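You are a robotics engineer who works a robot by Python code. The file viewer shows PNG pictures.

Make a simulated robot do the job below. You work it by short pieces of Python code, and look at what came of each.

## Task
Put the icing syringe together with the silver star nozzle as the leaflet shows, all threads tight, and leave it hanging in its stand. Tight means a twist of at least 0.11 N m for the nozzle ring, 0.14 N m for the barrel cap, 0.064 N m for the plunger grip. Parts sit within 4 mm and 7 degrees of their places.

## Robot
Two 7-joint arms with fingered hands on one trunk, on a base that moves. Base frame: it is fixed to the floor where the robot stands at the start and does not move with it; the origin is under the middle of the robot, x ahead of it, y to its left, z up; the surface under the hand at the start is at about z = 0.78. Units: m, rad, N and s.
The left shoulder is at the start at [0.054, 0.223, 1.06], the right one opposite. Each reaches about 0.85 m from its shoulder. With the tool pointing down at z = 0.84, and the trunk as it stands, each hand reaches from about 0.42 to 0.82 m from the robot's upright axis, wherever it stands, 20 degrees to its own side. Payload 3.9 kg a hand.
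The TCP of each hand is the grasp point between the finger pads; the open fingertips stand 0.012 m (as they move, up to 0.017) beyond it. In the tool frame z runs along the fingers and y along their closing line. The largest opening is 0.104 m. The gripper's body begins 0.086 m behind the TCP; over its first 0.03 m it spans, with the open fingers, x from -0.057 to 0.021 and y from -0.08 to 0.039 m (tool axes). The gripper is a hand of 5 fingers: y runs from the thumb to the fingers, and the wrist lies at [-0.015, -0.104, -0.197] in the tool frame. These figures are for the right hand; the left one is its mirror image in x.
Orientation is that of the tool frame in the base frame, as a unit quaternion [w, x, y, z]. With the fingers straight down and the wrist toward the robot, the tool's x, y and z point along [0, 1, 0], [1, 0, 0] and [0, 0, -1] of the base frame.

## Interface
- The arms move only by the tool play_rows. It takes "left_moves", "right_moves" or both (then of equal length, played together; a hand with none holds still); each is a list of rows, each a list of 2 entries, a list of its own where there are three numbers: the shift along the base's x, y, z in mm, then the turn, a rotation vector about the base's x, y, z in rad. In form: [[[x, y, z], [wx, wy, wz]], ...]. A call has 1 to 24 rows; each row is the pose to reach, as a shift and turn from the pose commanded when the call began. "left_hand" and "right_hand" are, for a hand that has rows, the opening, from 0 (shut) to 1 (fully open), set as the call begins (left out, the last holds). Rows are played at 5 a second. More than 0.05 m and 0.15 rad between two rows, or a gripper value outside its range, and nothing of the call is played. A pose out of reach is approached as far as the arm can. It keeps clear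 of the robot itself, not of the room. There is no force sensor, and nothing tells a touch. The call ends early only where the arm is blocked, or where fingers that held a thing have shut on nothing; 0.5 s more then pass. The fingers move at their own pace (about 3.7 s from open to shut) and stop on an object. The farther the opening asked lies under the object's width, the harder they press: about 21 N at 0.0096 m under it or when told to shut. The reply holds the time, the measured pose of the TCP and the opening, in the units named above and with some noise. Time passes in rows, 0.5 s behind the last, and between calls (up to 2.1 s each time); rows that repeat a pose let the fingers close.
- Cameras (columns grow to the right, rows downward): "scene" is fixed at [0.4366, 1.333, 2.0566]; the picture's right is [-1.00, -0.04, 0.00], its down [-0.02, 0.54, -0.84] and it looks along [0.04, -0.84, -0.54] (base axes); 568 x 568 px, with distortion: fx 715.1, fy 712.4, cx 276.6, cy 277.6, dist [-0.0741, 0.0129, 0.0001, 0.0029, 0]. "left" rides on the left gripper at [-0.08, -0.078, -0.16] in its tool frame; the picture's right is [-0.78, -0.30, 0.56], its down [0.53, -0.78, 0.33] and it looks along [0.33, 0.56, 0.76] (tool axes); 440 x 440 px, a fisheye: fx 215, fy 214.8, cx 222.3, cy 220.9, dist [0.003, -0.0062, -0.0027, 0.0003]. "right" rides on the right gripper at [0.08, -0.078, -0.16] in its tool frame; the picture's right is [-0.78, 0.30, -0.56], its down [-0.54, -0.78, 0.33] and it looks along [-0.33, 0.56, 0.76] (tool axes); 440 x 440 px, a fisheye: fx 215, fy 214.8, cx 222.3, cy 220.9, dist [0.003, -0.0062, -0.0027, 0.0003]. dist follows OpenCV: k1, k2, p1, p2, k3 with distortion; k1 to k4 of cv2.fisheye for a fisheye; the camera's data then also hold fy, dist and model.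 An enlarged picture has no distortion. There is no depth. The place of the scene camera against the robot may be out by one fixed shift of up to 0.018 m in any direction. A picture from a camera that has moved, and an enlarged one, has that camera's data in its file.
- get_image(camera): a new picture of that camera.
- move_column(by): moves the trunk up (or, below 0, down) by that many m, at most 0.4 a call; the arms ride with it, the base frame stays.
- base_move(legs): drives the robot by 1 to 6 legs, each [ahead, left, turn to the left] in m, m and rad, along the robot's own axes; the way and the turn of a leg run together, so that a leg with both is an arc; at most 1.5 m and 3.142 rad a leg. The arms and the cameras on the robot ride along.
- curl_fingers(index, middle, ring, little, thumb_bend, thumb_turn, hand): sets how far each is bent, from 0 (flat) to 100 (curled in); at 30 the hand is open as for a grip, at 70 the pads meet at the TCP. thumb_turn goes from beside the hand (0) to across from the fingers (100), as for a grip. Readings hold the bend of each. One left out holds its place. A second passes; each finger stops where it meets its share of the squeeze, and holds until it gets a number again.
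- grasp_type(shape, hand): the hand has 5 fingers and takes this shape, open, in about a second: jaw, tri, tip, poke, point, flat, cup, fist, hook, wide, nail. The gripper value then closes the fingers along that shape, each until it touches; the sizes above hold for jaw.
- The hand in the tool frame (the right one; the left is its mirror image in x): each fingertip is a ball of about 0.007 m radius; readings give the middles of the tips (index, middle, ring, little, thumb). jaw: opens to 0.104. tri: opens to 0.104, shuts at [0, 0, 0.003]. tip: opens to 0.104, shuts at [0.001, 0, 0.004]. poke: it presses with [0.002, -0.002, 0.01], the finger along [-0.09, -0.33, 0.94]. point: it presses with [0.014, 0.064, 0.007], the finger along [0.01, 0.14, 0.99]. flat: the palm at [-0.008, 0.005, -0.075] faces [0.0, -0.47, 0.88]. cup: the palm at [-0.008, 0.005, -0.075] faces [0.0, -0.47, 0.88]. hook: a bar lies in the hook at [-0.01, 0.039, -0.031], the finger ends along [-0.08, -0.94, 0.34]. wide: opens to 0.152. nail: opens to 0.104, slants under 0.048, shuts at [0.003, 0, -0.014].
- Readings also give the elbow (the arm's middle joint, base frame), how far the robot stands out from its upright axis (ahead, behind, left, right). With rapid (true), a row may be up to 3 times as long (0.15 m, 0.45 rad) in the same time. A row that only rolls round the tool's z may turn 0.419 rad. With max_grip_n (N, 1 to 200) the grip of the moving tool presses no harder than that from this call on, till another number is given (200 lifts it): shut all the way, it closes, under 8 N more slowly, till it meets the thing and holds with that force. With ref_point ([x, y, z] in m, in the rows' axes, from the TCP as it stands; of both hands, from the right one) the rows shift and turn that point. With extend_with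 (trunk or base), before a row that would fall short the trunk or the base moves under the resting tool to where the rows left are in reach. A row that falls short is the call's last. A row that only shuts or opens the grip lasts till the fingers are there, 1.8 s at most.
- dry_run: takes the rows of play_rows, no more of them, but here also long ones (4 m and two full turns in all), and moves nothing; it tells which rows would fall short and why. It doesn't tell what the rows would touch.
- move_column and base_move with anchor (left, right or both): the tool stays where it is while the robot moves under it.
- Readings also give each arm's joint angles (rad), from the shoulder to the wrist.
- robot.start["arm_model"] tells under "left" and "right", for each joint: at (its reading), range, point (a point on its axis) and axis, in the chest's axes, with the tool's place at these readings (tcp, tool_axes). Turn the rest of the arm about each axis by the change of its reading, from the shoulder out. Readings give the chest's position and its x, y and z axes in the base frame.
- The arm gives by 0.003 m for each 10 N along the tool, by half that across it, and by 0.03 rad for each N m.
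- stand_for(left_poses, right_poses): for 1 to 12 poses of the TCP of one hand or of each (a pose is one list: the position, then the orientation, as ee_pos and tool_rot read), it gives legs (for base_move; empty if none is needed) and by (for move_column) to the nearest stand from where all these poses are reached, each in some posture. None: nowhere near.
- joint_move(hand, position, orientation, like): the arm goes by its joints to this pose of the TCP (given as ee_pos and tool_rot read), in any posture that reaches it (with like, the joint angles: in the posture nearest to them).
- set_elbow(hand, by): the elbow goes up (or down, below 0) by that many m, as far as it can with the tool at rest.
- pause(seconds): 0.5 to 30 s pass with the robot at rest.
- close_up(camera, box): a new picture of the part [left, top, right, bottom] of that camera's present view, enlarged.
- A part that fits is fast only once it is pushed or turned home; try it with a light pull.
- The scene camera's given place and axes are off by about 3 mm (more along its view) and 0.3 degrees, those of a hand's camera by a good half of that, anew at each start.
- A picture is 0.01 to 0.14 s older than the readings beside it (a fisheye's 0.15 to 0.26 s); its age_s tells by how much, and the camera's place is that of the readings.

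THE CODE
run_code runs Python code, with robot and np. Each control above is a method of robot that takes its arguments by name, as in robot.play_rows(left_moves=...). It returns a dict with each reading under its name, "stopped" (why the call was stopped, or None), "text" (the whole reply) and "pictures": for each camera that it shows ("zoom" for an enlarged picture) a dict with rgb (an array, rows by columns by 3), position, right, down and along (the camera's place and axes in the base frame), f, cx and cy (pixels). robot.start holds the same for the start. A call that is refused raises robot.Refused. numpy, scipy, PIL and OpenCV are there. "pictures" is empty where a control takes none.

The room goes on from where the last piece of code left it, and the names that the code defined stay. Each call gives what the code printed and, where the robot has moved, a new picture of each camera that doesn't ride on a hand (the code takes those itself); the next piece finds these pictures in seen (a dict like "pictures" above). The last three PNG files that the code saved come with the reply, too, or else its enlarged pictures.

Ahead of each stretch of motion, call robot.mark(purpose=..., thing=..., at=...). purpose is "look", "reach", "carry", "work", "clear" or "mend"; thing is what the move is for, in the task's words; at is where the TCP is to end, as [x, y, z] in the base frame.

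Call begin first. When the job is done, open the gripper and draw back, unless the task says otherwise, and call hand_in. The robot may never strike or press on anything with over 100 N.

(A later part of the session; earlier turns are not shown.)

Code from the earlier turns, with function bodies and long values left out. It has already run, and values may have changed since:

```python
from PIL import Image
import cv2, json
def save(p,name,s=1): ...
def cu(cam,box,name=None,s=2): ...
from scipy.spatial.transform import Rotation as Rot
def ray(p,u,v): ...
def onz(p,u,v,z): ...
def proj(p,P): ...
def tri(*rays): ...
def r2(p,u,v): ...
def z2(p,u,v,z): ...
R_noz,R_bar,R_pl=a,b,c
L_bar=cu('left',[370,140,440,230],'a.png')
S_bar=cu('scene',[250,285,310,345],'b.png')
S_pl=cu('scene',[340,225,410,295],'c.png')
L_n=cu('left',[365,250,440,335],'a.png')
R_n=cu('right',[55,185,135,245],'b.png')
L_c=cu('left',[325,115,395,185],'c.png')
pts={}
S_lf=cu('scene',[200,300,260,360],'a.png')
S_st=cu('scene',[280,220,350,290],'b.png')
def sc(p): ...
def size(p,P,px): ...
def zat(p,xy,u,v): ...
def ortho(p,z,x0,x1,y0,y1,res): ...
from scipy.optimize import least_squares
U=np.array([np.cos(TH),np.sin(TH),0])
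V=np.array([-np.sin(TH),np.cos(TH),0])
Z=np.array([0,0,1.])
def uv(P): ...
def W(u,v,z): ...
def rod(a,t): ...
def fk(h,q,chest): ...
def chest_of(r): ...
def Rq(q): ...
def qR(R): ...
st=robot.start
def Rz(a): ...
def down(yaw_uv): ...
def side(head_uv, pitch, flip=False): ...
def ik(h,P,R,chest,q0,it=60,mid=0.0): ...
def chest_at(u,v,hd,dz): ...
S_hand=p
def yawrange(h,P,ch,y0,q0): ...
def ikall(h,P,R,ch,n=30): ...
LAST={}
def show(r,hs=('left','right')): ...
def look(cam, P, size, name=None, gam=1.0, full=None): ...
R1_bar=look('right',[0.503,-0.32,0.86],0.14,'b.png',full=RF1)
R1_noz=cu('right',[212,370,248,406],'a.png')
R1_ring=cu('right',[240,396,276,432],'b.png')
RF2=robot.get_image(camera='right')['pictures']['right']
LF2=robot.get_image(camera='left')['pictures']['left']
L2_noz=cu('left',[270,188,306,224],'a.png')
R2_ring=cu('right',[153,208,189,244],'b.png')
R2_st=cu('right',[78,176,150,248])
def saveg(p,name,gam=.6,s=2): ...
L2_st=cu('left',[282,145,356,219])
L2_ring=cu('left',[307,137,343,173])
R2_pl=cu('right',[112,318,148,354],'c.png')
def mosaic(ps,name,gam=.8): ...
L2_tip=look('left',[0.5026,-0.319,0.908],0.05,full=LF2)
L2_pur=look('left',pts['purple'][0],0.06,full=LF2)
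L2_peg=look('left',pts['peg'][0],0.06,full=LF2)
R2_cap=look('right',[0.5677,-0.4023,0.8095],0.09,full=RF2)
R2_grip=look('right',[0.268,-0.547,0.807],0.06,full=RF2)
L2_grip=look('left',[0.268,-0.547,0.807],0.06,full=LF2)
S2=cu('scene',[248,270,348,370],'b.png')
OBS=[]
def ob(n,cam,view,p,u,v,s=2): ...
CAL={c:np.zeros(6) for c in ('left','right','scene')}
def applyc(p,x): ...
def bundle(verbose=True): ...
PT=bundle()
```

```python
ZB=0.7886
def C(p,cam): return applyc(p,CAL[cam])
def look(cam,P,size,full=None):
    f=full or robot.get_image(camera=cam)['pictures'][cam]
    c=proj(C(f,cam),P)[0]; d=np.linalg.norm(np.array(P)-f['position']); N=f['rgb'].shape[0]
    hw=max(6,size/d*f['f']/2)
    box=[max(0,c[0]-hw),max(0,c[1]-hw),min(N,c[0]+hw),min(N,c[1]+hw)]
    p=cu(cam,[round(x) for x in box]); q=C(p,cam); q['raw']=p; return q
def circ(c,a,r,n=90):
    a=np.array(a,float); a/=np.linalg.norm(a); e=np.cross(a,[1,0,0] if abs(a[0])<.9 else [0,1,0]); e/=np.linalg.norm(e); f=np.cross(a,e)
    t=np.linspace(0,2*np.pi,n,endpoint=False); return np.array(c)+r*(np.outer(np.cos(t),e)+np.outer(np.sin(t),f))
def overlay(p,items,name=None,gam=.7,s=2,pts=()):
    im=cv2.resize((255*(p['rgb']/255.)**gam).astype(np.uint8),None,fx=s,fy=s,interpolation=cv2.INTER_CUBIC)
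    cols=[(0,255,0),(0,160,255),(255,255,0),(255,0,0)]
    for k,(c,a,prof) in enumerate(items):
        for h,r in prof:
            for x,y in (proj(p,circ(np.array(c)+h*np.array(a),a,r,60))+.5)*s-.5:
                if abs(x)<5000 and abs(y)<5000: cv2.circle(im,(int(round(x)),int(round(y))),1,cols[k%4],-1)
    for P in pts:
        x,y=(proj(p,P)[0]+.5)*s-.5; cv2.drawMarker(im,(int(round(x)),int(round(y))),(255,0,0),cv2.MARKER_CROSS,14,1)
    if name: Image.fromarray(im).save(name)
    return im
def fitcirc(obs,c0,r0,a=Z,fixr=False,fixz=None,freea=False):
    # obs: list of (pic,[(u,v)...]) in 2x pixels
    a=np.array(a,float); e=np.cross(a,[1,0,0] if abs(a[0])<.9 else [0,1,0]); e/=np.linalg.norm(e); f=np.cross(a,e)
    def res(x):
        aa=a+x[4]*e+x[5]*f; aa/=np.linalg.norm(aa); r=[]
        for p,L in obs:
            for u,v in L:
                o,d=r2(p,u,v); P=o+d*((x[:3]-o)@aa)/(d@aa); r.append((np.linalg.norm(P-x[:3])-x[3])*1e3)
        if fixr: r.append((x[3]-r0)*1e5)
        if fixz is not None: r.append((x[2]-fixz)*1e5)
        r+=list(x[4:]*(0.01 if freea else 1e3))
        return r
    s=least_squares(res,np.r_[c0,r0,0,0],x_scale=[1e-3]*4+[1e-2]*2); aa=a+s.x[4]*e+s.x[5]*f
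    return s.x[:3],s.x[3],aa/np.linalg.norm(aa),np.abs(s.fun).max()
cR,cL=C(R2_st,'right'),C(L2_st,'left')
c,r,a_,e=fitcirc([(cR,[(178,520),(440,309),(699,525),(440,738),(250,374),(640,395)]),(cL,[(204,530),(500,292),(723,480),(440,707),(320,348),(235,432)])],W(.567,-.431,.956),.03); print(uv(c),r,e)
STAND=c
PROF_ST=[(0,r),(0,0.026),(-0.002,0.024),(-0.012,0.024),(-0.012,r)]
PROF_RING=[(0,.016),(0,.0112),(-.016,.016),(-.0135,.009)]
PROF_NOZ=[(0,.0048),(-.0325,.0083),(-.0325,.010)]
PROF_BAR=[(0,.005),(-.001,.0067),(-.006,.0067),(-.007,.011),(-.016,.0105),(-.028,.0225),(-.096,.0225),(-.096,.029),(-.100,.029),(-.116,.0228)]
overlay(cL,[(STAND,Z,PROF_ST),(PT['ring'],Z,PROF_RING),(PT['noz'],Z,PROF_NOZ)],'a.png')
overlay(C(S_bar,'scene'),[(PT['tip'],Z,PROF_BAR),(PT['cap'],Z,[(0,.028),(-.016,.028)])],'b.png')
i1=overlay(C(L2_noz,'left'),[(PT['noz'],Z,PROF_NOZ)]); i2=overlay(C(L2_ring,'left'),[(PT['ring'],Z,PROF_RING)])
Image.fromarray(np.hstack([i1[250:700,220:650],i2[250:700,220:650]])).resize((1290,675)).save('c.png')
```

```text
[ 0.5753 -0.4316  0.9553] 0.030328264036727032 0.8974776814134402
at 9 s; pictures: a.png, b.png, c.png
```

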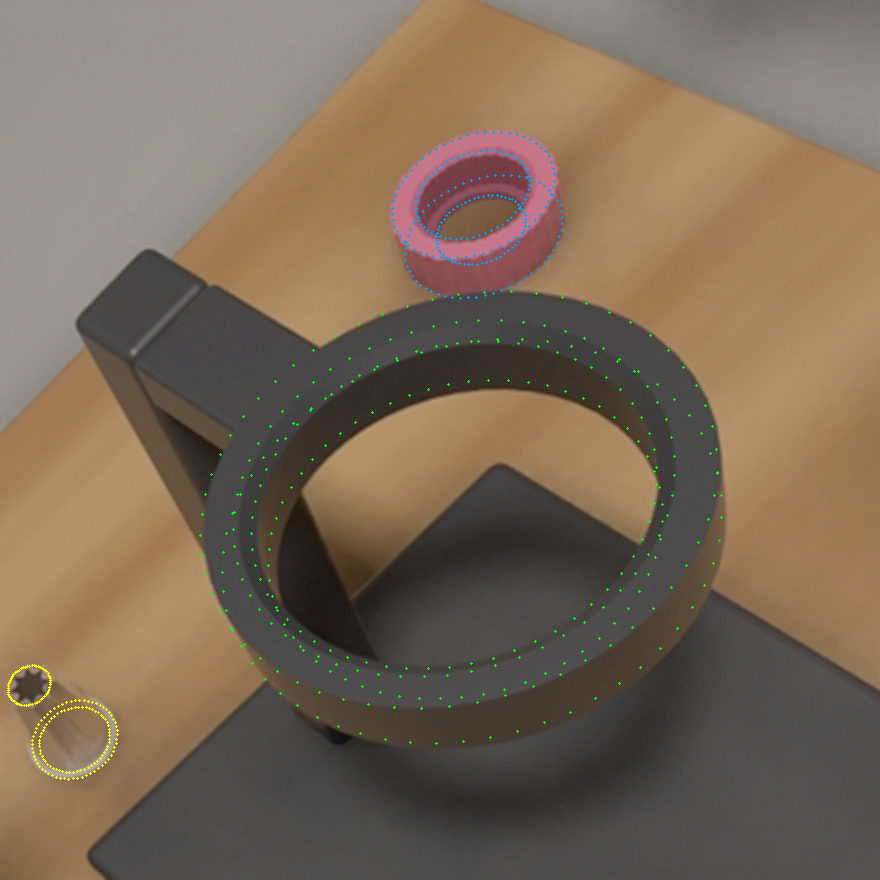

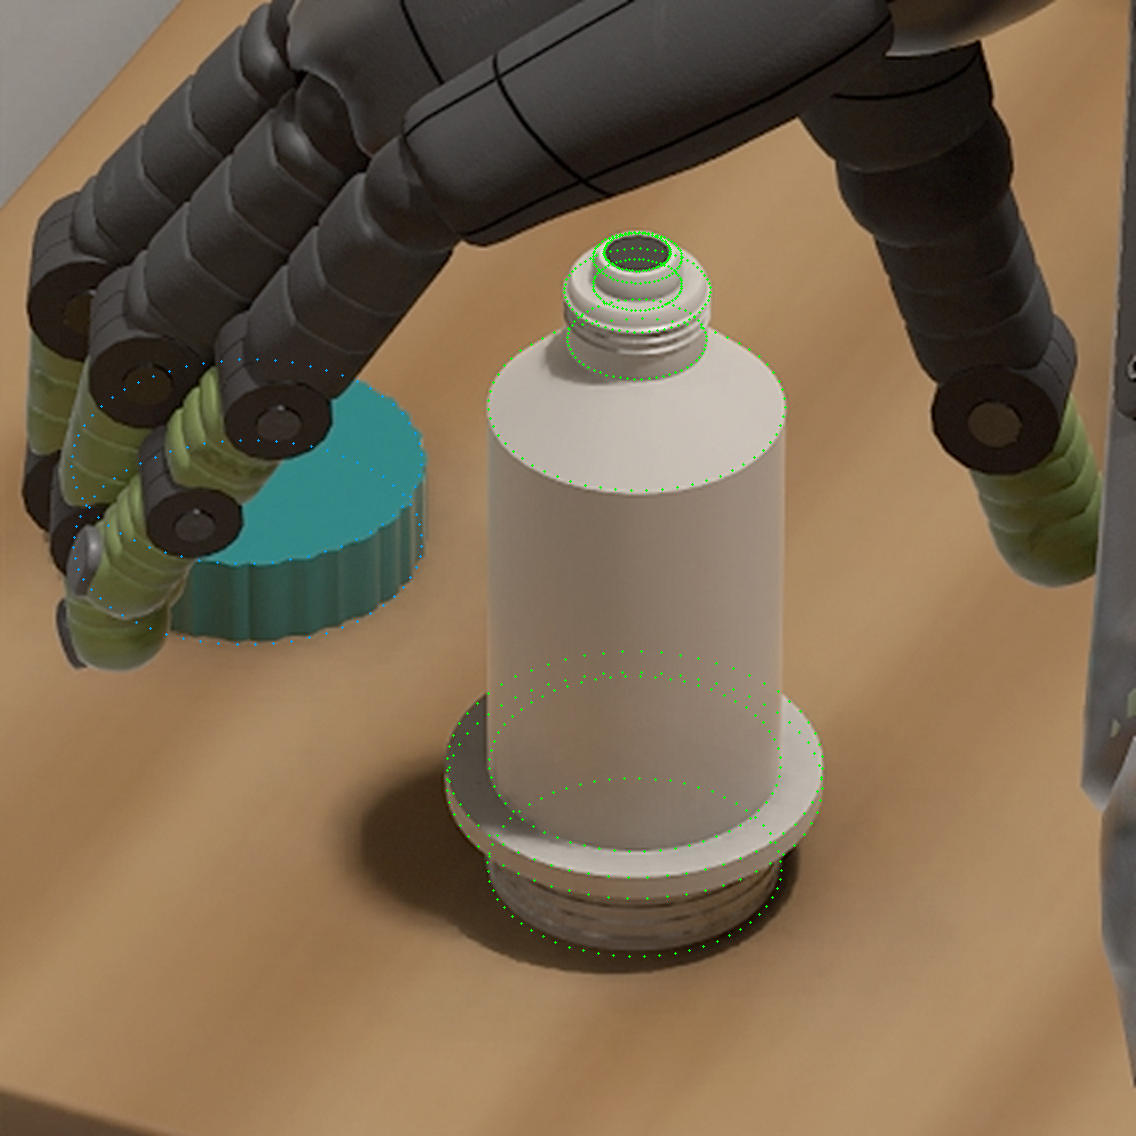

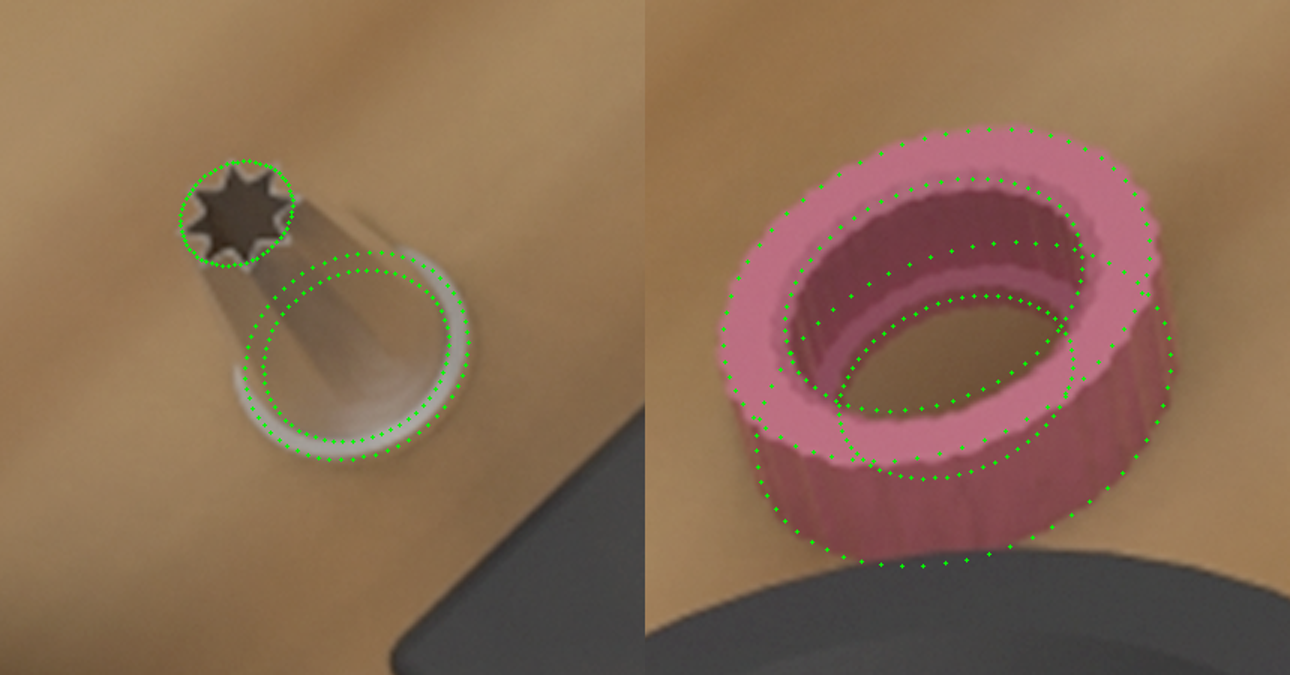

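```python
ZB=0.7895
Ph,Rh=np.array(st['right_ee_pos']),Rq(st['right_tool_rot']); cs=C(S_hand,'scene')
for n,u,v,x in [('i tip',157,965,.006),('i DIP',180,928,.016),('i PIP',218,853,.02),('i MCP',270,690,.016),('m DIP',128,893,-.002),('m PIP',141,798,0.0),('t tip',592,960,0),('t IP',580,905,.008),('t MCP',540,800,0),('t CMC',510,670,0),('back',300,565,-.03),('flange',620,480,-.015),('cam',785,510,.085)]:
    o,d=r2(cs,u,v); o=(o-Ph)@Rh; d=d@Rh; print(n,(o+d*(x-o[0])/d[0]).round(3))
```

```text
i tip [0.006 0.056 0.003]
i DIP [ 0.016  0.051 -0.014]
i PIP [ 0.02   0.042 -0.039]
i MCP [ 0.016  0.031 -0.085]
m DIP [-0.002  0.064 -0.014]
m PIP [ 0.     0.062 -0.044]
t tip [-0.    -0.061  0.002]
t IP [ 0.008 -0.056 -0.019]
t MCP [ 0.    -0.044 -0.046]
t CMC [ 0.    -0.033 -0.084]
back [-0.03   0.021 -0.099]
flange [-0.015 -0.059 -0.132]
cam [ 0.085 -0.089 -0.172]
at 9 s; pictures: none, as the robot has not moved
```

```python
from scipy.interpolate import PchipInterpolator
from scipy.spatial.transform import Slerp
def seg(a,b,ra,rb=None,n=None):
    a,b=np.array(a,float),np.array(b,float); rb=ra if rb is None else rb
    n=n or max(2,int(np.linalg.norm(a-b)/(0.6*min(ra,rb)))+1)
    return [np.r_[a+(b-a)*t,ra+(rb-ra)*t] for t in np.linspace(0,1,n)]
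def hand_spheres(h,w):
    y=w/2+.007; k=y/.059; S=[]
    pi=[.016,.018+.026*k,-.038]; pm=[-.008,.042+.019*k,-.041]; tm=[0,-.022-.022*k,-.046]
    S+=seg([.0083,y,.003],pi,.0078,.0095)+seg(pi,[.012,.028,-.085],.0095,.012)
    S+=seg([-.0083,y,.004],[-.008,.02+.043*k,-.012],.0078,.0085)+seg([-.008,.02+.043*k,-.012],pm,.0085,.01)+seg(pm,[-.008,.03,-.085],.01,.012)
    S+=seg([0,-y,.002],tm,.0088,.012)+seg(tm,[0,-.035,-.08],.013,.018)
    S+=seg([-.027,.025,-.08],[-.027,.012,-.035],.011,.01)+seg([-.027,.012,-.035],[-.025,-.012,-.04],.01,.009)+seg([-.046,.015,-.075],[-.042,.008,-.04],.011,.009)+seg([-.042,.008,-.04],[-.037,-.012,-.045],.009)
    for x in (.003,-.018,-.038): S+=seg([x,.018,-.09],[x*.8-.003,-.04,-.115],.02,.026)
    S+=seg([-.015,-.06,-.138],[-.015,-.104,-.197],.042,.045)+[np.r_[-.015,-.104,-.197,.06]]
    S+=[np.r_[.085,-.086,-.17,.023]]+seg([.085,-.086,-.17],[.02,-.07,-.16],.012)
    S=np.array(S)
    if h=='left': S[:,0]*=-1
    return S
def place(S,P,R): return np.c_[S[:,:3]@R.T+P,S[:,3]]
def arm_spheres(J): return np.array(seg(J[1],J[3],.055)+seg(J[3],J[5],.055,.05))
def cyl(c,z0,z1,r,rs=.003):
    return np.vstack([np.c_[circ([c[0],c[1],z],Z,max(r-rs,1e-4),max(4,int(r*2000))),np.full(max(4,int(r*2000)),min(rs,r))] for z in np.linspace(z0+rs,z1-rs,max(2,int((z1-z0)/.004)))])
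ENV={'standring':cyl(STAND,STAND[2]-.014,STAND[2],.0305),'post':np.array(seg(W(.6317,-.4313,.8),W(.6317,-.4313,.95),.009)+seg(W(.61,-.4313,.949),W(.6317,-.4313,.949),.009)),
 'barrel':np.vstack([cyl(PT['tip'],ZB,.878,.0225),cyl(PT['tip'],.805,.811,.029),cyl(PT['tip'],.878,.906,.011)]),
 'cap':cyl(PT['cap'],ZB,.8053,.0283),'grip':cyl(PT['grip'],ZB,.807,.016),'rod':cyl(PT['rod'],ZB,.915,.004),'blue':cyl(PT['blue'],ZB,.823,.009),'pur':cyl(PT['pur'],ZB,.823,.007)}
def dist(A,B): return float((np.linalg.norm(A[:,None,:3]-B[None,:,:3],axis=2)-A[:,None,3]-B[None,:,3]).min())
def envd(S):
    d={k:dist(S,B) for k,B in ENV.items()}; Q=S[:,:3]@np.stack([U,V,Z],1)
    m=Q[:,0]+S[:,3]>.38; d['table']=float((Q[m,2]-S[m,3]).min()-ZB) if m.any() else 1
    d['wall']=float((Q[:,1]-S[:,3]).min()+.765); d['back']=float(.98-(Q[:,0]+S[:,3]).max())
    m=Q[:,2]-S[:,3]<.93; d['counter']=float(.36-(Q[m,1]+S[m,3]).max()) if m.any() else 1
    a=np.array([.766,.79]);b=np.array([.905,1.052]); t=np.clip((Q[:,[0,2]]-a)@(b-a)/((b-a)@(b-a)),0,1)
    d['leaflet']=float((np.hypot(np.linalg.norm(Q[:,[0,2]]-a-np.outer(t,b-a),axis=1),Q[:,1]-np.clip(Q[:,1],-.1,.32))-S[:,3]).min())
    return d
def pose(h): return np.array(LAST[h+'_ee_pos']),Rq(LAST[h+'_tool_rot'])
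def path(p0,wps,n=None,step=.04,rstep=.125,smooth=.15):
    Ps=[p0[0]]+[np.array(w[0],float) for w in wps]; Rs=[p0[1]]+[w[1] for w in wps]
    L=[max(np.linalg.norm(Ps[i+1]-Ps[i])/(wps[i][2] if len(wps[i])>2 else step),Rot.from_matrix(Rs[i+1]@Rs[i].T).magnitude()/rstep,1e-3) for i in range(len(wps))]
    T=np.r_[0,np.cumsum(L)]; n=n or max(1,int(np.ceil(T[-1]*1.12+0.3)))
    s=np.arange(1,n+1)/n; s=s-0.1*np.sin(2*np.pi*s)/(2*np.pi); t=np.clip(s*T[-1],0,T[-1])
    Ps=np.array(Ps); f=lambda t: np.stack([np.interp(t,T,Ps[:,k]) for k in range(3)],1)
    hw=np.minimum(np.minimum(t,T[-1]-t),0.8)
    P=np.mean([f(t+hw*o) for o in np.linspace(-1,1,7)],0)
    return list(zip(P,Slerp(T,Rot.from_matrix(Rs))(t).as_matrix()))
def rows_of(p0,tr): return [[[float(x) for x in (P-p0[0])*1e3],[float(x) for x in Rot.from_matrix(R@p0[1].T).as_rotvec()]] for P,R in tr]
def plan(left=None,right=None,n=None,**kw):
    w={h:x for h,x in (('left',left),('right',right)) if x}
    n=n or max(len(path(pose(h),x,**kw)) for h,x in w.items())
    return {h:path(pose(h),x,n=n,**kw) for h,x in w.items()}
def check(tr,w={},thr=.03,q0={},pr=True):
    n=len(next(iter(tr.values()))); ch=chest_of(LAST); q={h:np.array(q0.get(h,LAST[h+'_joint angles'])) for h in ('left','right')}; worst={}; emax=0
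    for i in range(n):
        S={}
        for h in q:
            P,R=tr[h][i] if h in tr else pose(h)
            q[h],e,J=ik(h,P,R,ch,q[h],14); emax=max(emax,e)
            S[h]=np.vstack([place(hand_spheres(h,w.get(h,LAST[h+'_grip_width'])),P,R),arm_spheres(J)])
            if h in tr:
                for k,d in envd(S[h]).items():
                    if d<worst.get((h,k),(9,))[0]: worst[(h,k)]=(round(d,4),i)
        d=dist(S['left'],S['right'])
        if d<worst.get('LR',(9,))[0]: worst['LR']=(round(d,4),i)
    if pr: print('rows',n,'ikerr %.4f'%emax,{k:v for k,v in worst.items() if v[0]<thr},{h:q[h].round(2).tolist() for h in tr})
    return q
def dry(tr):
    n=len(next(iter(tr.values()))); idx=np.unique(np.linspace(0,n-1,min(n,24)).round().astype(int))
    r=robot.dry_run(**{h+'_moves':rows_of(pose(h),[t[i] for i in idx]) for h,t in tr.items()}); print(r['text']); return r
def play(tr,quiet=False,**kw):
    n=len(next(iter(tr.values()))); p0={h:pose(h) for h in tr}; k=int(np.ceil(n/24)); b=np.linspace(0,n,k+1).round().astype(int)
    for i in range(k):
        r=robot.play_rows(**{h+'_moves':rows_of(p0[h],t[b[i]:b[i+1]]) for h,t in tr.items()},**kw)
        p0={h:t[b[i+1]-1] for h,t in tr.items()}
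        if r['stopped']: print(r['text']); break
    LAST.update({k:v for k,v in r.items() if k!='pictures'})
    if not quiet:
        show(r,tuple(tr))
        for h,t in tr.items(): print(' err mm',(uv(pose(h)[0]-t[-1][0])*1e3).round(1),'mrad',(uv(Rot.from_matrix(pose(h)[1]@t[-1][1].T).as_rotvec())*1e3).round(0))
    return r
def mark(purpose,thing,at): robot.mark(purpose=purpose,thing=thing,at=[float(x) for x in at])
N=PT['noz'].copy()
for yaw in (-45,-55,-65,-75,-85):
    g=np.array([N[0],N[1],ZB+.024])
    tr=plan(left=[(g+W(0,.03,.17),down(yaw)),(g+W(0,0,.04),down(yaw)),(g,down(yaw),.015)]); print(yaw); check(tr,{'left':.035}); dry(tr)
```

```text
-45
rows 12 ikerr 0.0000 {('left', 'standring'): (0.0107, 11), ('left', 'post'): (0.0283, 9), ('left', 'table'): (0.0122, 11)} {'left': [1.57, -0.07, -1.46, 0.93, 1.06, -1.0, 0.54]}
every row is in reach
left fingertips at the last pose, as now bent (base frame): [[0.497, -0.67, 0.812], [0.513, -0.664, 0.811], [0.502, -0.597, 0.87], [0.513, -0.591, 0.877], [0.458, -0.558, 0.813]]
-55
rows 14 ikerr 0.0000 {('left', 'standring'): (0.0234, 13), ('left', 'post'): (0.0283, 13), ('left', 'table'): (0.0122, 13)} {'left': [1.57, -0.06, -1.43, 0.89, 1.19, -0.96, 0.27]}
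every row is in reach
left fingertips at the last pose, as now bent (base frame): [[0.487, -0.671, 0.812], [0.504, -0.669, 0.811], [0.505, -0.601, 0.87], [0.516, -0.597, 0.877], [0.468, -0.555, 0.813]]
-65
rows 15 ikerr 0.0000 {('left', 'post'): (0.0251, 13), ('left', 'table'): (0.0122, 14)} {'left': [1.56, -0.07, -1.39, 0.81, 1.34, -0.95, -0.03]}
every row is in reach
left fingertips at the last pose, as now bent (base frame): [[0.477, -0.671, 0.812], [0.494, -0.672, 0.811], [0.506, -0.605, 0.87], [0.518, -0.603, 0.877], [0.479, -0.553, 0.813]]
-75
rows 17 ikerr 0.0000 {('left', 'post'): (0.0198, 16), ('left', 'table'): (0.0122, 16)} {'left': [1.55, -0.11, -1.34, 0.69, 1.48, -0.98, -0.35]}
every row is in reach
left fingertips at the last pose, as now bent (base frame): [[0.467, -0.67, 0.812], [0.483, -0.673, 0.811], [0.507, -0.609, 0.87], [0.52, -0.61, 0.877], [0.489, -0.554, 0.813]]
-85
rows 19 ikerr 0.0000 {('left', 'post'): (0.0152, 18), ('left', 'table'): (0.0122, 18)} {'left': [1.57, -0.18, -1.28, 0.5, 1.61, -1.05, -0.68]}
every row is in reach
left fingertips at the last pose, as now bent (base frame): [[0.457, -0.666, 0.812], [0.473, -0.672, 0.811], [0.508, -0.614, 0.87], [0.52, -0.616, 0.877], [0.499, -0.556, 0.813]]
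at 9 s; pictures: scene
```

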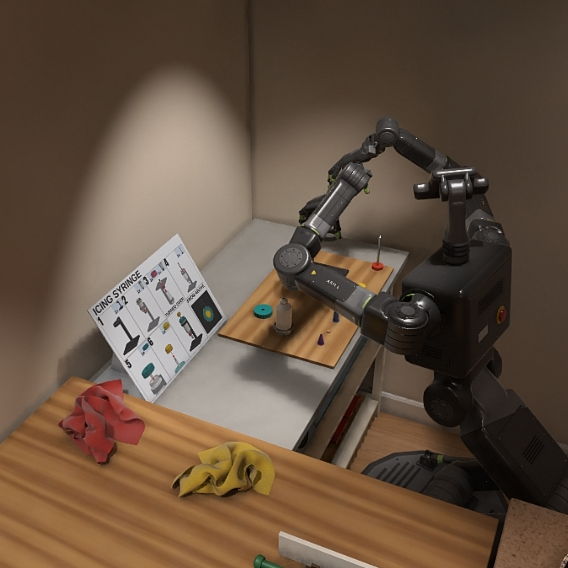

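```python
Rn=down(-60); g=np.array([N[0],N[1],ZB+.019])-Rn[:,1]*.0013
tr=plan(left=[(g+W(0,.03,.18),Rn),(g+W(0,0,.03),Rn)]); check(tr,{'left':.06})
mark('reach','silver star nozzle',g)
r=play(tr,left_hand=0.3); print(r['left_fingertips'])
def tips(h): P,R=pose(h); return np.array(LAST[h+'_fingertips'])[[0,1,4]]@R.T+P
p=look('left',N+[0,0,.003],.08); overlay(p,[(N,Z,PROF_NOZ)],'a.png',pts=tips('left')); L3=p
p=look('right',N+[0,0,.003],.09); overlay(p,[(N,Z,PROF_NOZ)],'b.png',pts=tips('left')); R3=p
```

```text
rows 12 ikerr 0.0000 {('left', 'post'): (0.0279, 11)} {'left': [1.6, -0.05, -1.4, 0.88, 1.28, -0.98, 0.14]}
t 12.4 stopped None
left uv [ 0.675  -0.3861  0.8406] z [-0.003  0.001 -1.   ] y [ 0.5   -0.866 -0.002] w 0.0325 q [1.606, -0.031, -1.4, 0.915, 1.281, -0.993, 0.154] elb [ 0.497 -0.014  1.024] bend [58.0, 58.0, 95.0, 96.0, 57.0, 100.0]
 err mm [-1.1  2.7  2.1] mrad [1. 3. 0.]
[[-0.0081, 0.0227, 0.0041], [0.0084, 0.0221, 0.0045], [0.0249, -0.007, -0.0553], [0.0358, -0.008, -0.0623], [0.0004, -0.0249, 0.0028]]
at 12 s; pictures: scene, a.png, b.png
```

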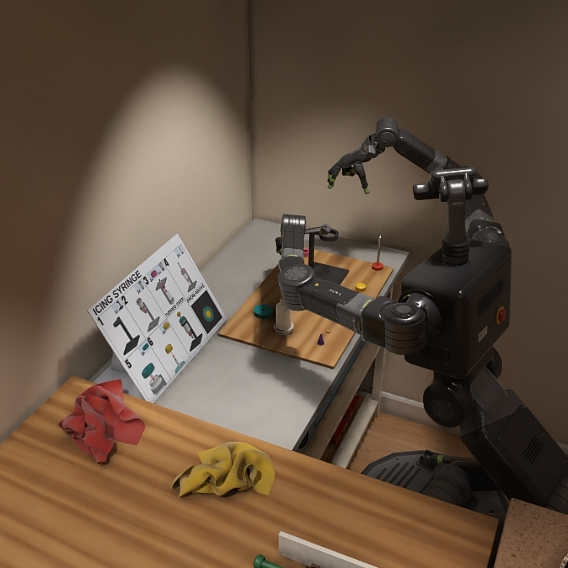

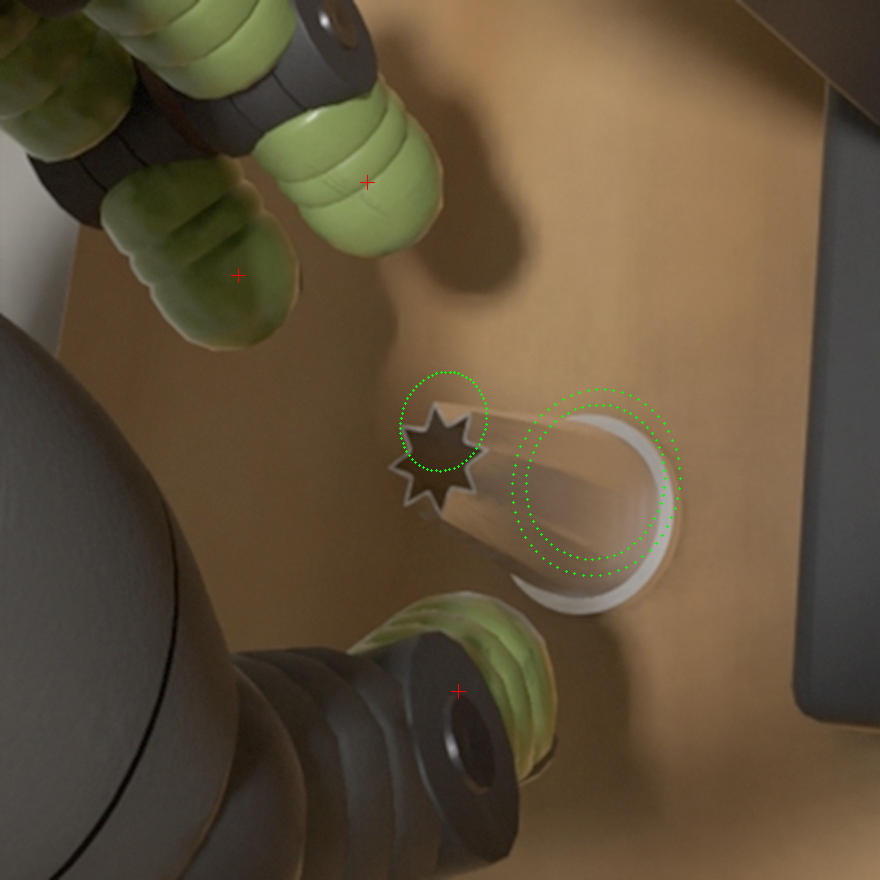

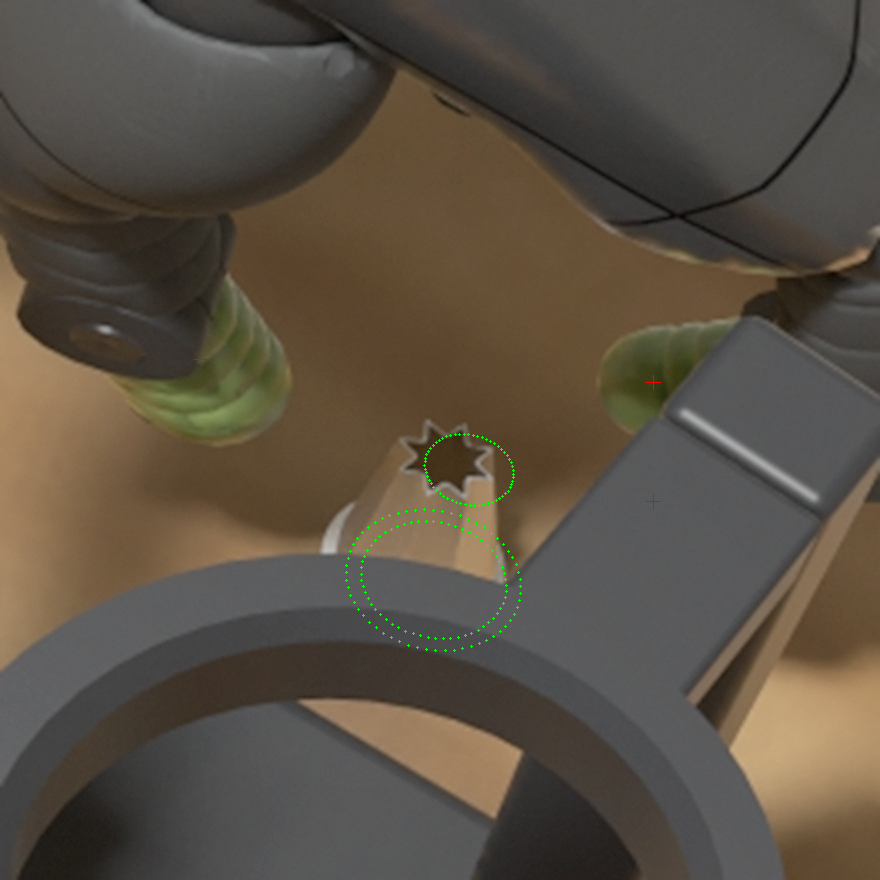

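```python
d=robot.dry_run(left_moves=[[[0,0,0],[0,0,0]]]); print(d.keys(), d['text'])
print(LAST['robot x, y, heading'],LAST['chest position'],LAST['right_ee_pos'],LAST['right_tool_rot'])
print(L3['raw']['position'],R3['raw']['position'],R2_st['position'],R3['raw']['along'],R2_st['along'])
p=look('left',N+[0,0,.003],.08); overlay(p,[(N,Z,PROF_NOZ)],'a.png',pts=tips('left')); L3=p
p=look('right',N+[0,0,.003],.09); overlay(p,[(N,Z,PROF_NOZ),(STAND,Z,PROF_ST)],'b.png',pts=list(tips('left'))+[PT['post']]); R3=p
print(L3['raw']['position'],R3['raw']['position'],R3['raw']['along'])
```

```text
dict_keys(['stopped', 'text', 'every row is in reach', 'left fingertips at the last pose, as now bent (base frame)', 'pictures']) every row is in reach
left fingertips at the last pose, as now bent (base frame): [[0.477, -0.636, 0.836], [0.494, -0.633, 0.836], [0.506, -0.601, 0.895], [0.516, -0.599, 0.902], [0.478, -0.588, 0.837]]
[0.0354, -0.1351, -0.63] [0.0505, -0.1451, 1.0645] [0.3139, -0.7056, 1.0705] [-0.002, 0.824, 0.567, 0.0]
[ 0.3915 -0.544   1.0015] [ 0.2699 -0.6046  1.2318] [ 0.2702 -0.6067  1.2318] [ 0.3977 -0.5079 -0.7641] [ 0.3968 -0.5083 -0.7643]
[ 0.3915 -0.544   1.0015] [ 0.2699 -0.6046  1.2318] [ 0.3977 -0.5079 -0.7641]
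at 12 s; pictures: scene, a.png, b.png
```

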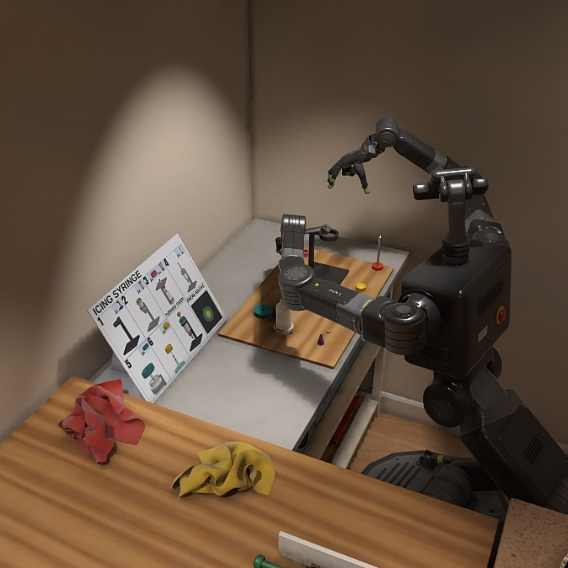

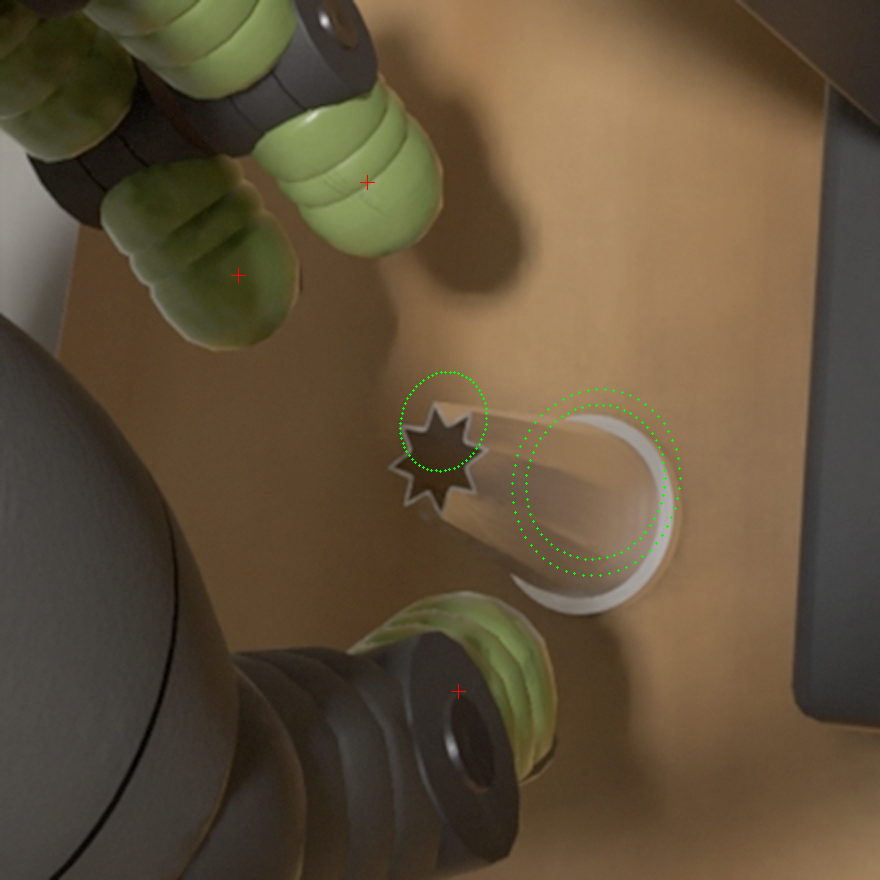

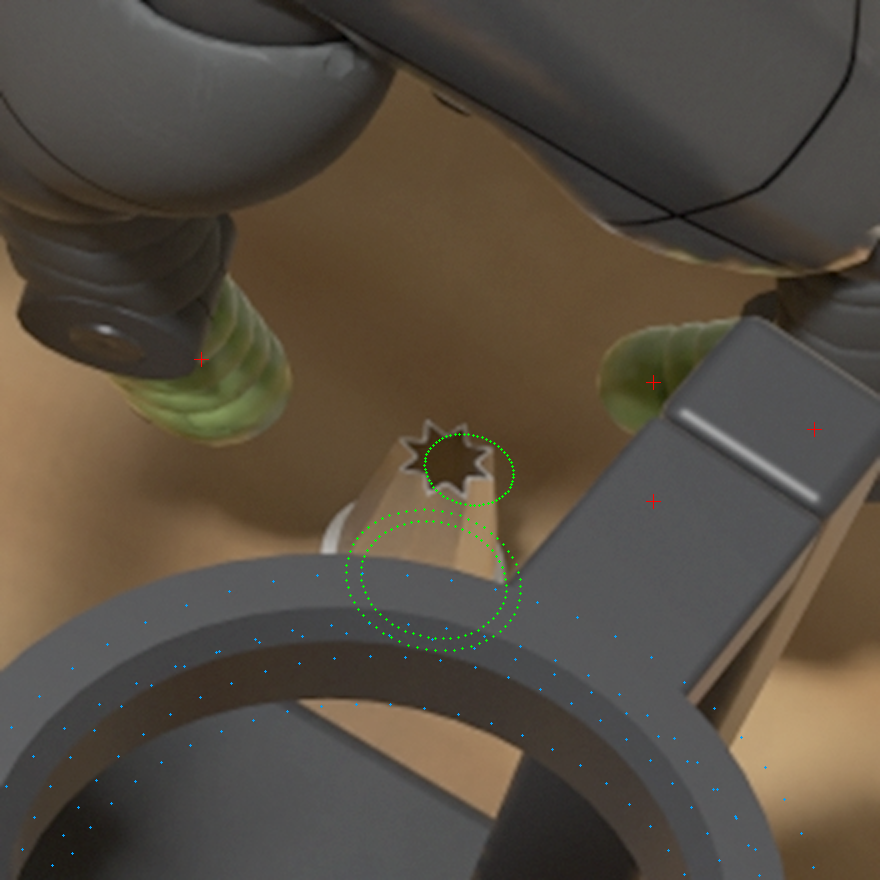

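```python
def settle(s=0.5):
    r=robot.pause(seconds=s); LAST.update({k:v for k,v in r.items() if k!='pictures'}); return r
r=settle(); show(r)
p=look('left',N+[0,0,.003],.08); overlay(p,[(N,Z,PROF_NOZ)],'a.png',pts=tips('left')); L3=p
R3=look('right',N+[0,0,.003],.07); R3_ring=look('right',PT['ring'],.07); R3_rod=look('right',PT['rod'],.05); R3_c3=look('right',PT['c3'],.07); R3_c4=look('right',PT['c4'],.07)
L3_ring=look('left',PT['ring'],.07); L3_c3=look('left',PT['c3'],.07); L3_c4=look('left',PT['post'],.03);R3_post=look('right',PT['post'],.04)
mosaic([R3,R3_ring,R3_rod,R3_c3,R3_c4,R3_post,L3_ring,L3_c3,L3_c4],'b.png')
```

```text
t 12.9 stopped None
left uv [ 0.6749 -0.3863  0.8407] z [-0.004  0.003 -1.   ] y [ 0.499 -0.867 -0.004] w 0.0325 q [1.607, -0.033, -1.4, 0.913, 1.281, -0.993, 0.154] elb [ 0.497 -0.014  1.024] bend [58.0, 58.0, 95.0, 96.0, 57.0, 100.0]
right uv [ 0.5554 -0.5367  1.0704] z [-0.003  0.002 -1.   ] y [ 1.     0.019 -0.003] w 0.102 q [1.892, 0.963, -1.124, 1.581, 1.449, -1.548, 0.34] elb [ 0.214 -0.637  1.106] bend [31.0, 30.0, 95.0, 96.0, 30.0, 97.0]
at 13 s; pictures: scene, a.png, b.png
```

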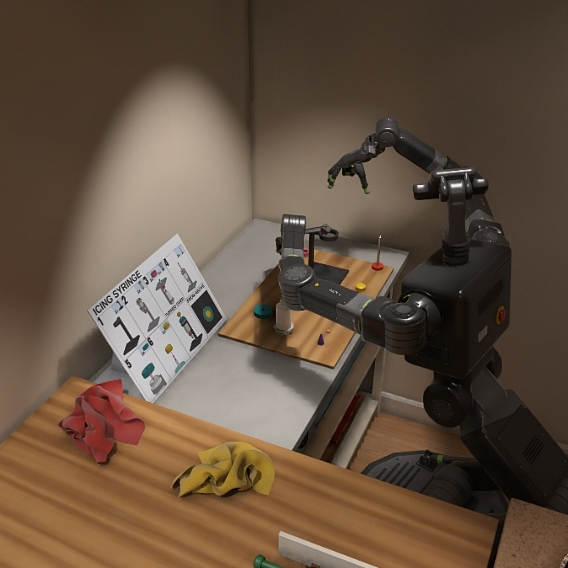

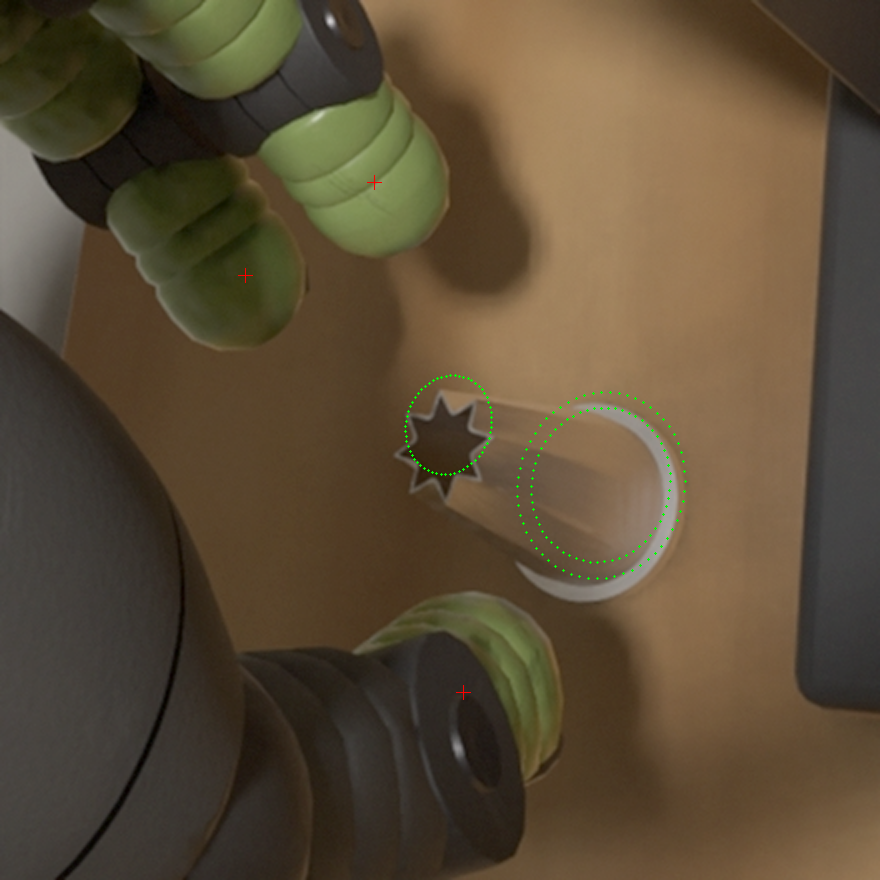

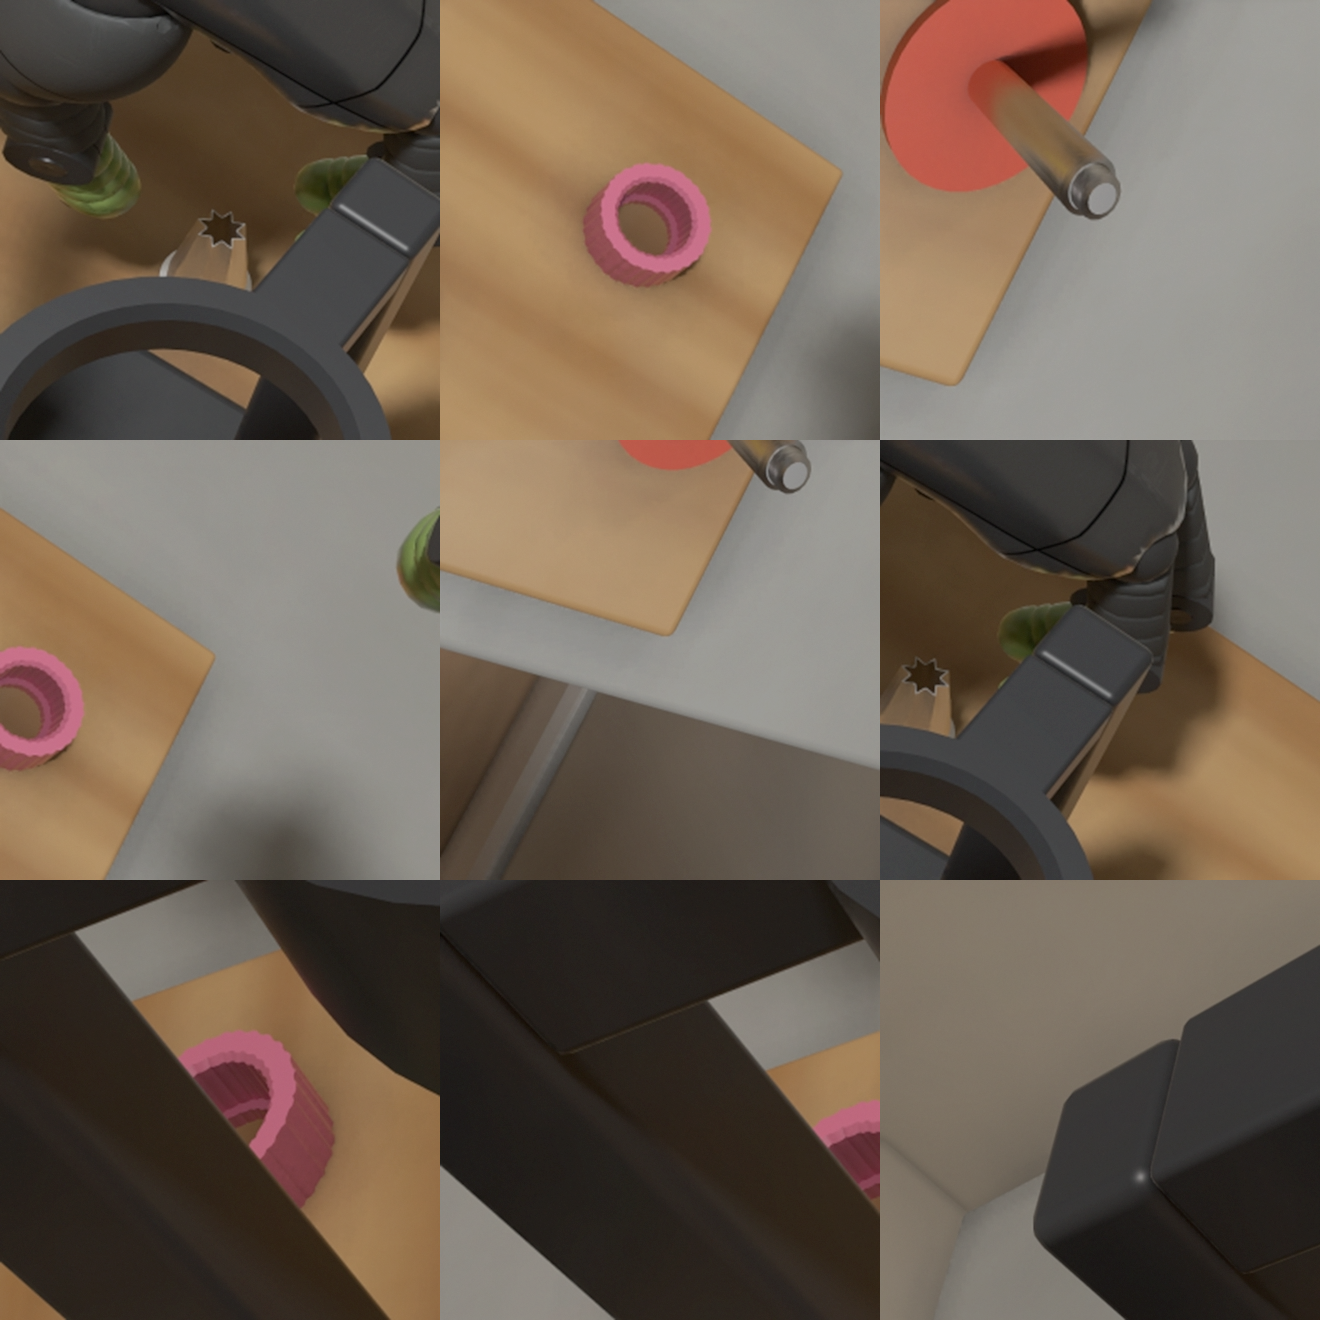

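```python
ob('noz','left','L3',L3['raw'],444,445)
for n,p,u,v in [('noz',R3,221.5,229),('ring',R3_ring,215.5,217.5),('rod',R3_rod,222,198),('c3',R3_ring,403,173),('c4',R3_rod,78,386),('post',R3_post,218,211)]: ob(n,'right','R3',p['raw'],u,v,1)
LOOSE={'R1','R2','L2'}
def bundle(verbose=True):
    names=sorted({o[0] for o in OBS}); views=sorted({o[2] for o in OBS}-{'S'}); cams=['left','right','scene']
    P0=np.array([tri(*[ray(o[3],o[4],o[5]) for o in OBS if o[0]==n])[0] for n in names])
    SG=np.array([[.002]*3+[.003]*3 if v in LOOSE else [.0003]*3+[.0012]*3 for v in views])
    def un(x): return x[:18].reshape(3,6),x[18:18+6*len(views)].reshape(-1,6),x[18+6*len(views):].reshape(-1,3)
    def res(x,det=False):
        C,Vw,P=un(x); r=[]; dd=[]
        for n,c,vw,p,u,v in OBS:
            xx=C[cams.index(c)]+(Vw[views.index(vw)] if vw!='S' else 0)
            q=applyc(p,xx); Pn=P[names.index(n)]
            e=(proj(q,Pn)[0]-[u,v]); r+=list(e/(1.5 if (n[0]=='c' and n[1].isdigit()) or n in('post','grip') else 0.7)); dd.append((n,vw,e.round(1)))
        for i in range(2): r+=list(C[i]/[.0015,.0015,.002,.002,.002,.002])
        r+=list(C[2]/[.01,.01,.01,.005,.005,.005])
        r+=list((Vw/SG).ravel())
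        cz=[P[names.index(k)][2] for k in ('c1','c2','c3','c4')]; r+=list((np.array(cz)-np.mean(cz))/.0005)
        return dd if det else np.array(r)
    s=least_squares(res,np.r_[np.zeros(18+6*len(views)),P0.ravel()],x_scale=1e-3)
    C,Vw,P=un(s.x); sd=un(np.sqrt(np.diag(np.linalg.inv(s.jac.T@s.jac))))
    for i,c in enumerate(cams): CAL[c]=C[i]; print(c,(C[i]*1e3).round(1),(sd[0][i]*1e3).round(1))
    print('cost',s.cost,len(OBS))
    if verbose:
        for i,vw in enumerate(views): print(vw,(Vw[i]*1e3).round(1))
    for i,n in enumerate(names):
        if verbose or n in ('tip','cap','rod','grip','ring','c1'): print(n,uv(P[i]),(sd[2][i]*1e3).round(1))
    print([d for d in res(s.x,True) if np.abs(d[2]).max()>1.5])
    return dict(zip(names,P))
PT=bundle()
print(uv(z2(C(L3['raw'],'left'),444,445,PT['noz'][2])))
```

```text
left [-1.1  1.7  0.1 -1.4  0.9  0.7] [0.9 0.8 1.2 1.6 1.6 1.5]
right [ 0.   0.5 -0.3 -0.4  1.3 -0.8] [0.9 0.8 1.3 1.4 1.4 1.4]
scene [-8.2  3.7 -6.9 -1.4 -2.2  0.5] [3.8 3.6 5.  1.6 1.7 1.6]
cost 9.960152324475208 51
L0 [ 0.1  0.1 -0.  -0.2  0.4  0.3]
L2 [-2.5  0.4  0.6 -2.1  0.8 -0.2]
L3 [-0.1 -0.   0.   0.  -0.2  0. ]
R0 [ 0.1 -0.1 -0.1  0.4  0.2 -0.1]
R1 [ 0.2 -0.5 -0.4 -1.   0.6  0.6]
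R2 [-1.5 -0.5 -1.4 -0.6 -1.   0.7]
R3 [-0.   0.1  0.1 -0.3  0.3 -0.3]
blue [ 0.4646 -0.2177  0.8247] [0.8 0.8 1.8]
c1 [ 0.3957 -0.0183  0.7913] [1.  0.9 1.8]
c2 [ 0.7547 -0.0186  0.7916] [1.5 1.1 1.8]
c3 [ 0.7539 -0.5777  0.7913] [1.2 1.6 1.8]
c4 [ 0.3949 -0.5777  0.7913] [0.8 1.1 1.8]
cap [ 0.6767 -0.1606  0.8082] [1.2 0.9 1.8]
grip [ 0.4527 -0.4078  0.8071] [0.7 0.9 2.7]
noz [ 0.6757 -0.387   0.825 ] [1.  1.1 1.7]
peg [ 0.4648 -0.1576  0.7963] [0.8 0.7 1.8]
post [ 0.6317 -0.4284  0.9582] [1.2 1.  2. ]
pur [ 0.4647 -0.0974  0.8251] [0.9 0.7 1.7]
ring [ 0.6953 -0.5302  0.8081] [1.  1.4 1.9]
rod [ 0.4436 -0.5512  0.9171] [0.7 1.  1.7]
tip [ 0.5855 -0.1082  0.9075] [1.  0.8 1.6]
[]
[ 0.6756 -0.387   0.825 ]
at 13 s; pictures: none, as the robot has not moved
```

```python
ZB=0.7917; N=PT['noz'].copy(); STAND=STAND+W(0,.0029,.0018)
def mkenv():
    po=uv(PT['post'])
    ENV.update({'standring':cyl(STAND,STAND[2]-.014,STAND[2],.0305),'post':np.array(seg(W(po[0],po[1],.8),W(po[0],po[1],.951),.009)+seg(W(po[0]-.022,po[1],.95),W(po[0],po[1],.95),.009)),
 'barrel':np.vstack([cyl(PT['tip'],ZB,.88,.0225),cyl(PT['tip'],.807,.813,.029),cyl(PT['tip'],.88,.908,.011)]),
 'cap':cyl(PT['cap'],ZB,.808,.0283),'grip':cyl(PT['grip'],ZB,.81,.016),'rod':cyl(PT['rod'],ZB,.918,.004),'blue':cyl(PT['blue'],ZB,.825,.009),'pur':cyl(PT['pur'],ZB,.825,.007)})
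mkenv()
g=np.array([N[0],N[1],ZB+.019])
r=play(plan(left=[(g,Rn,.012)]))
def grip(h,o,n=1,**kw):
    r=robot.play_rows(**{h+'_moves':[[[0,0,0],[0,0,0]]]*n,h+'_hand':o},**kw); show(r,(h,)); print(np.array(r[h+'_fingertips'])[[0,1,4]].tolist()); return r
r=grip('left',0,max_grip_n=8)
p=look('left',N-[0,0,.015],.08); overlay(p,[(N,Z,PROF_NOZ)],'a.png',pts=tips('left'))
p=look('right',N-[0,0,.01],.08); overlay(p,[(N,Z,PROF_NOZ)],'b.png',pts=tips('left'))
```

```text
t 14.0 stopped None
left uv [ 0.6762 -0.386   0.8108] z [-0.005  0.002 -1.   ] y [ 0.499 -0.867 -0.004] w 0.0325 q [1.585, -0.04, -1.477, 0.881, 1.316, -0.918, 0.147] elb [ 0.499 -0.016  1.017] bend [58.0, 58.0, 95.0, 96.0, 57.0, 100.0]
 err mm [0.5 1.  0.1] mrad [ 2.  5. -2.]
t 15.9 stopped None
left uv [ 0.6762 -0.386   0.811 ] z [-0.003  0.001 -1.   ] y [ 0.499 -0.867 -0.002] w 0.0075 q [1.585, -0.04, -1.477, 0.881, 1.316, -0.916, 0.147] elb [ 0.499 -0.016  1.017] bend [70.0, 68.0, 99.0, 100.0, 65.0, 100.0]
[[-0.0091, 0.0075, 0.0043], [0.0083, 0.0091, 0.0043], [-0.0001, -0.0126, 0.004]]
at 16 s; pictures: scene, a.png, b.png
```

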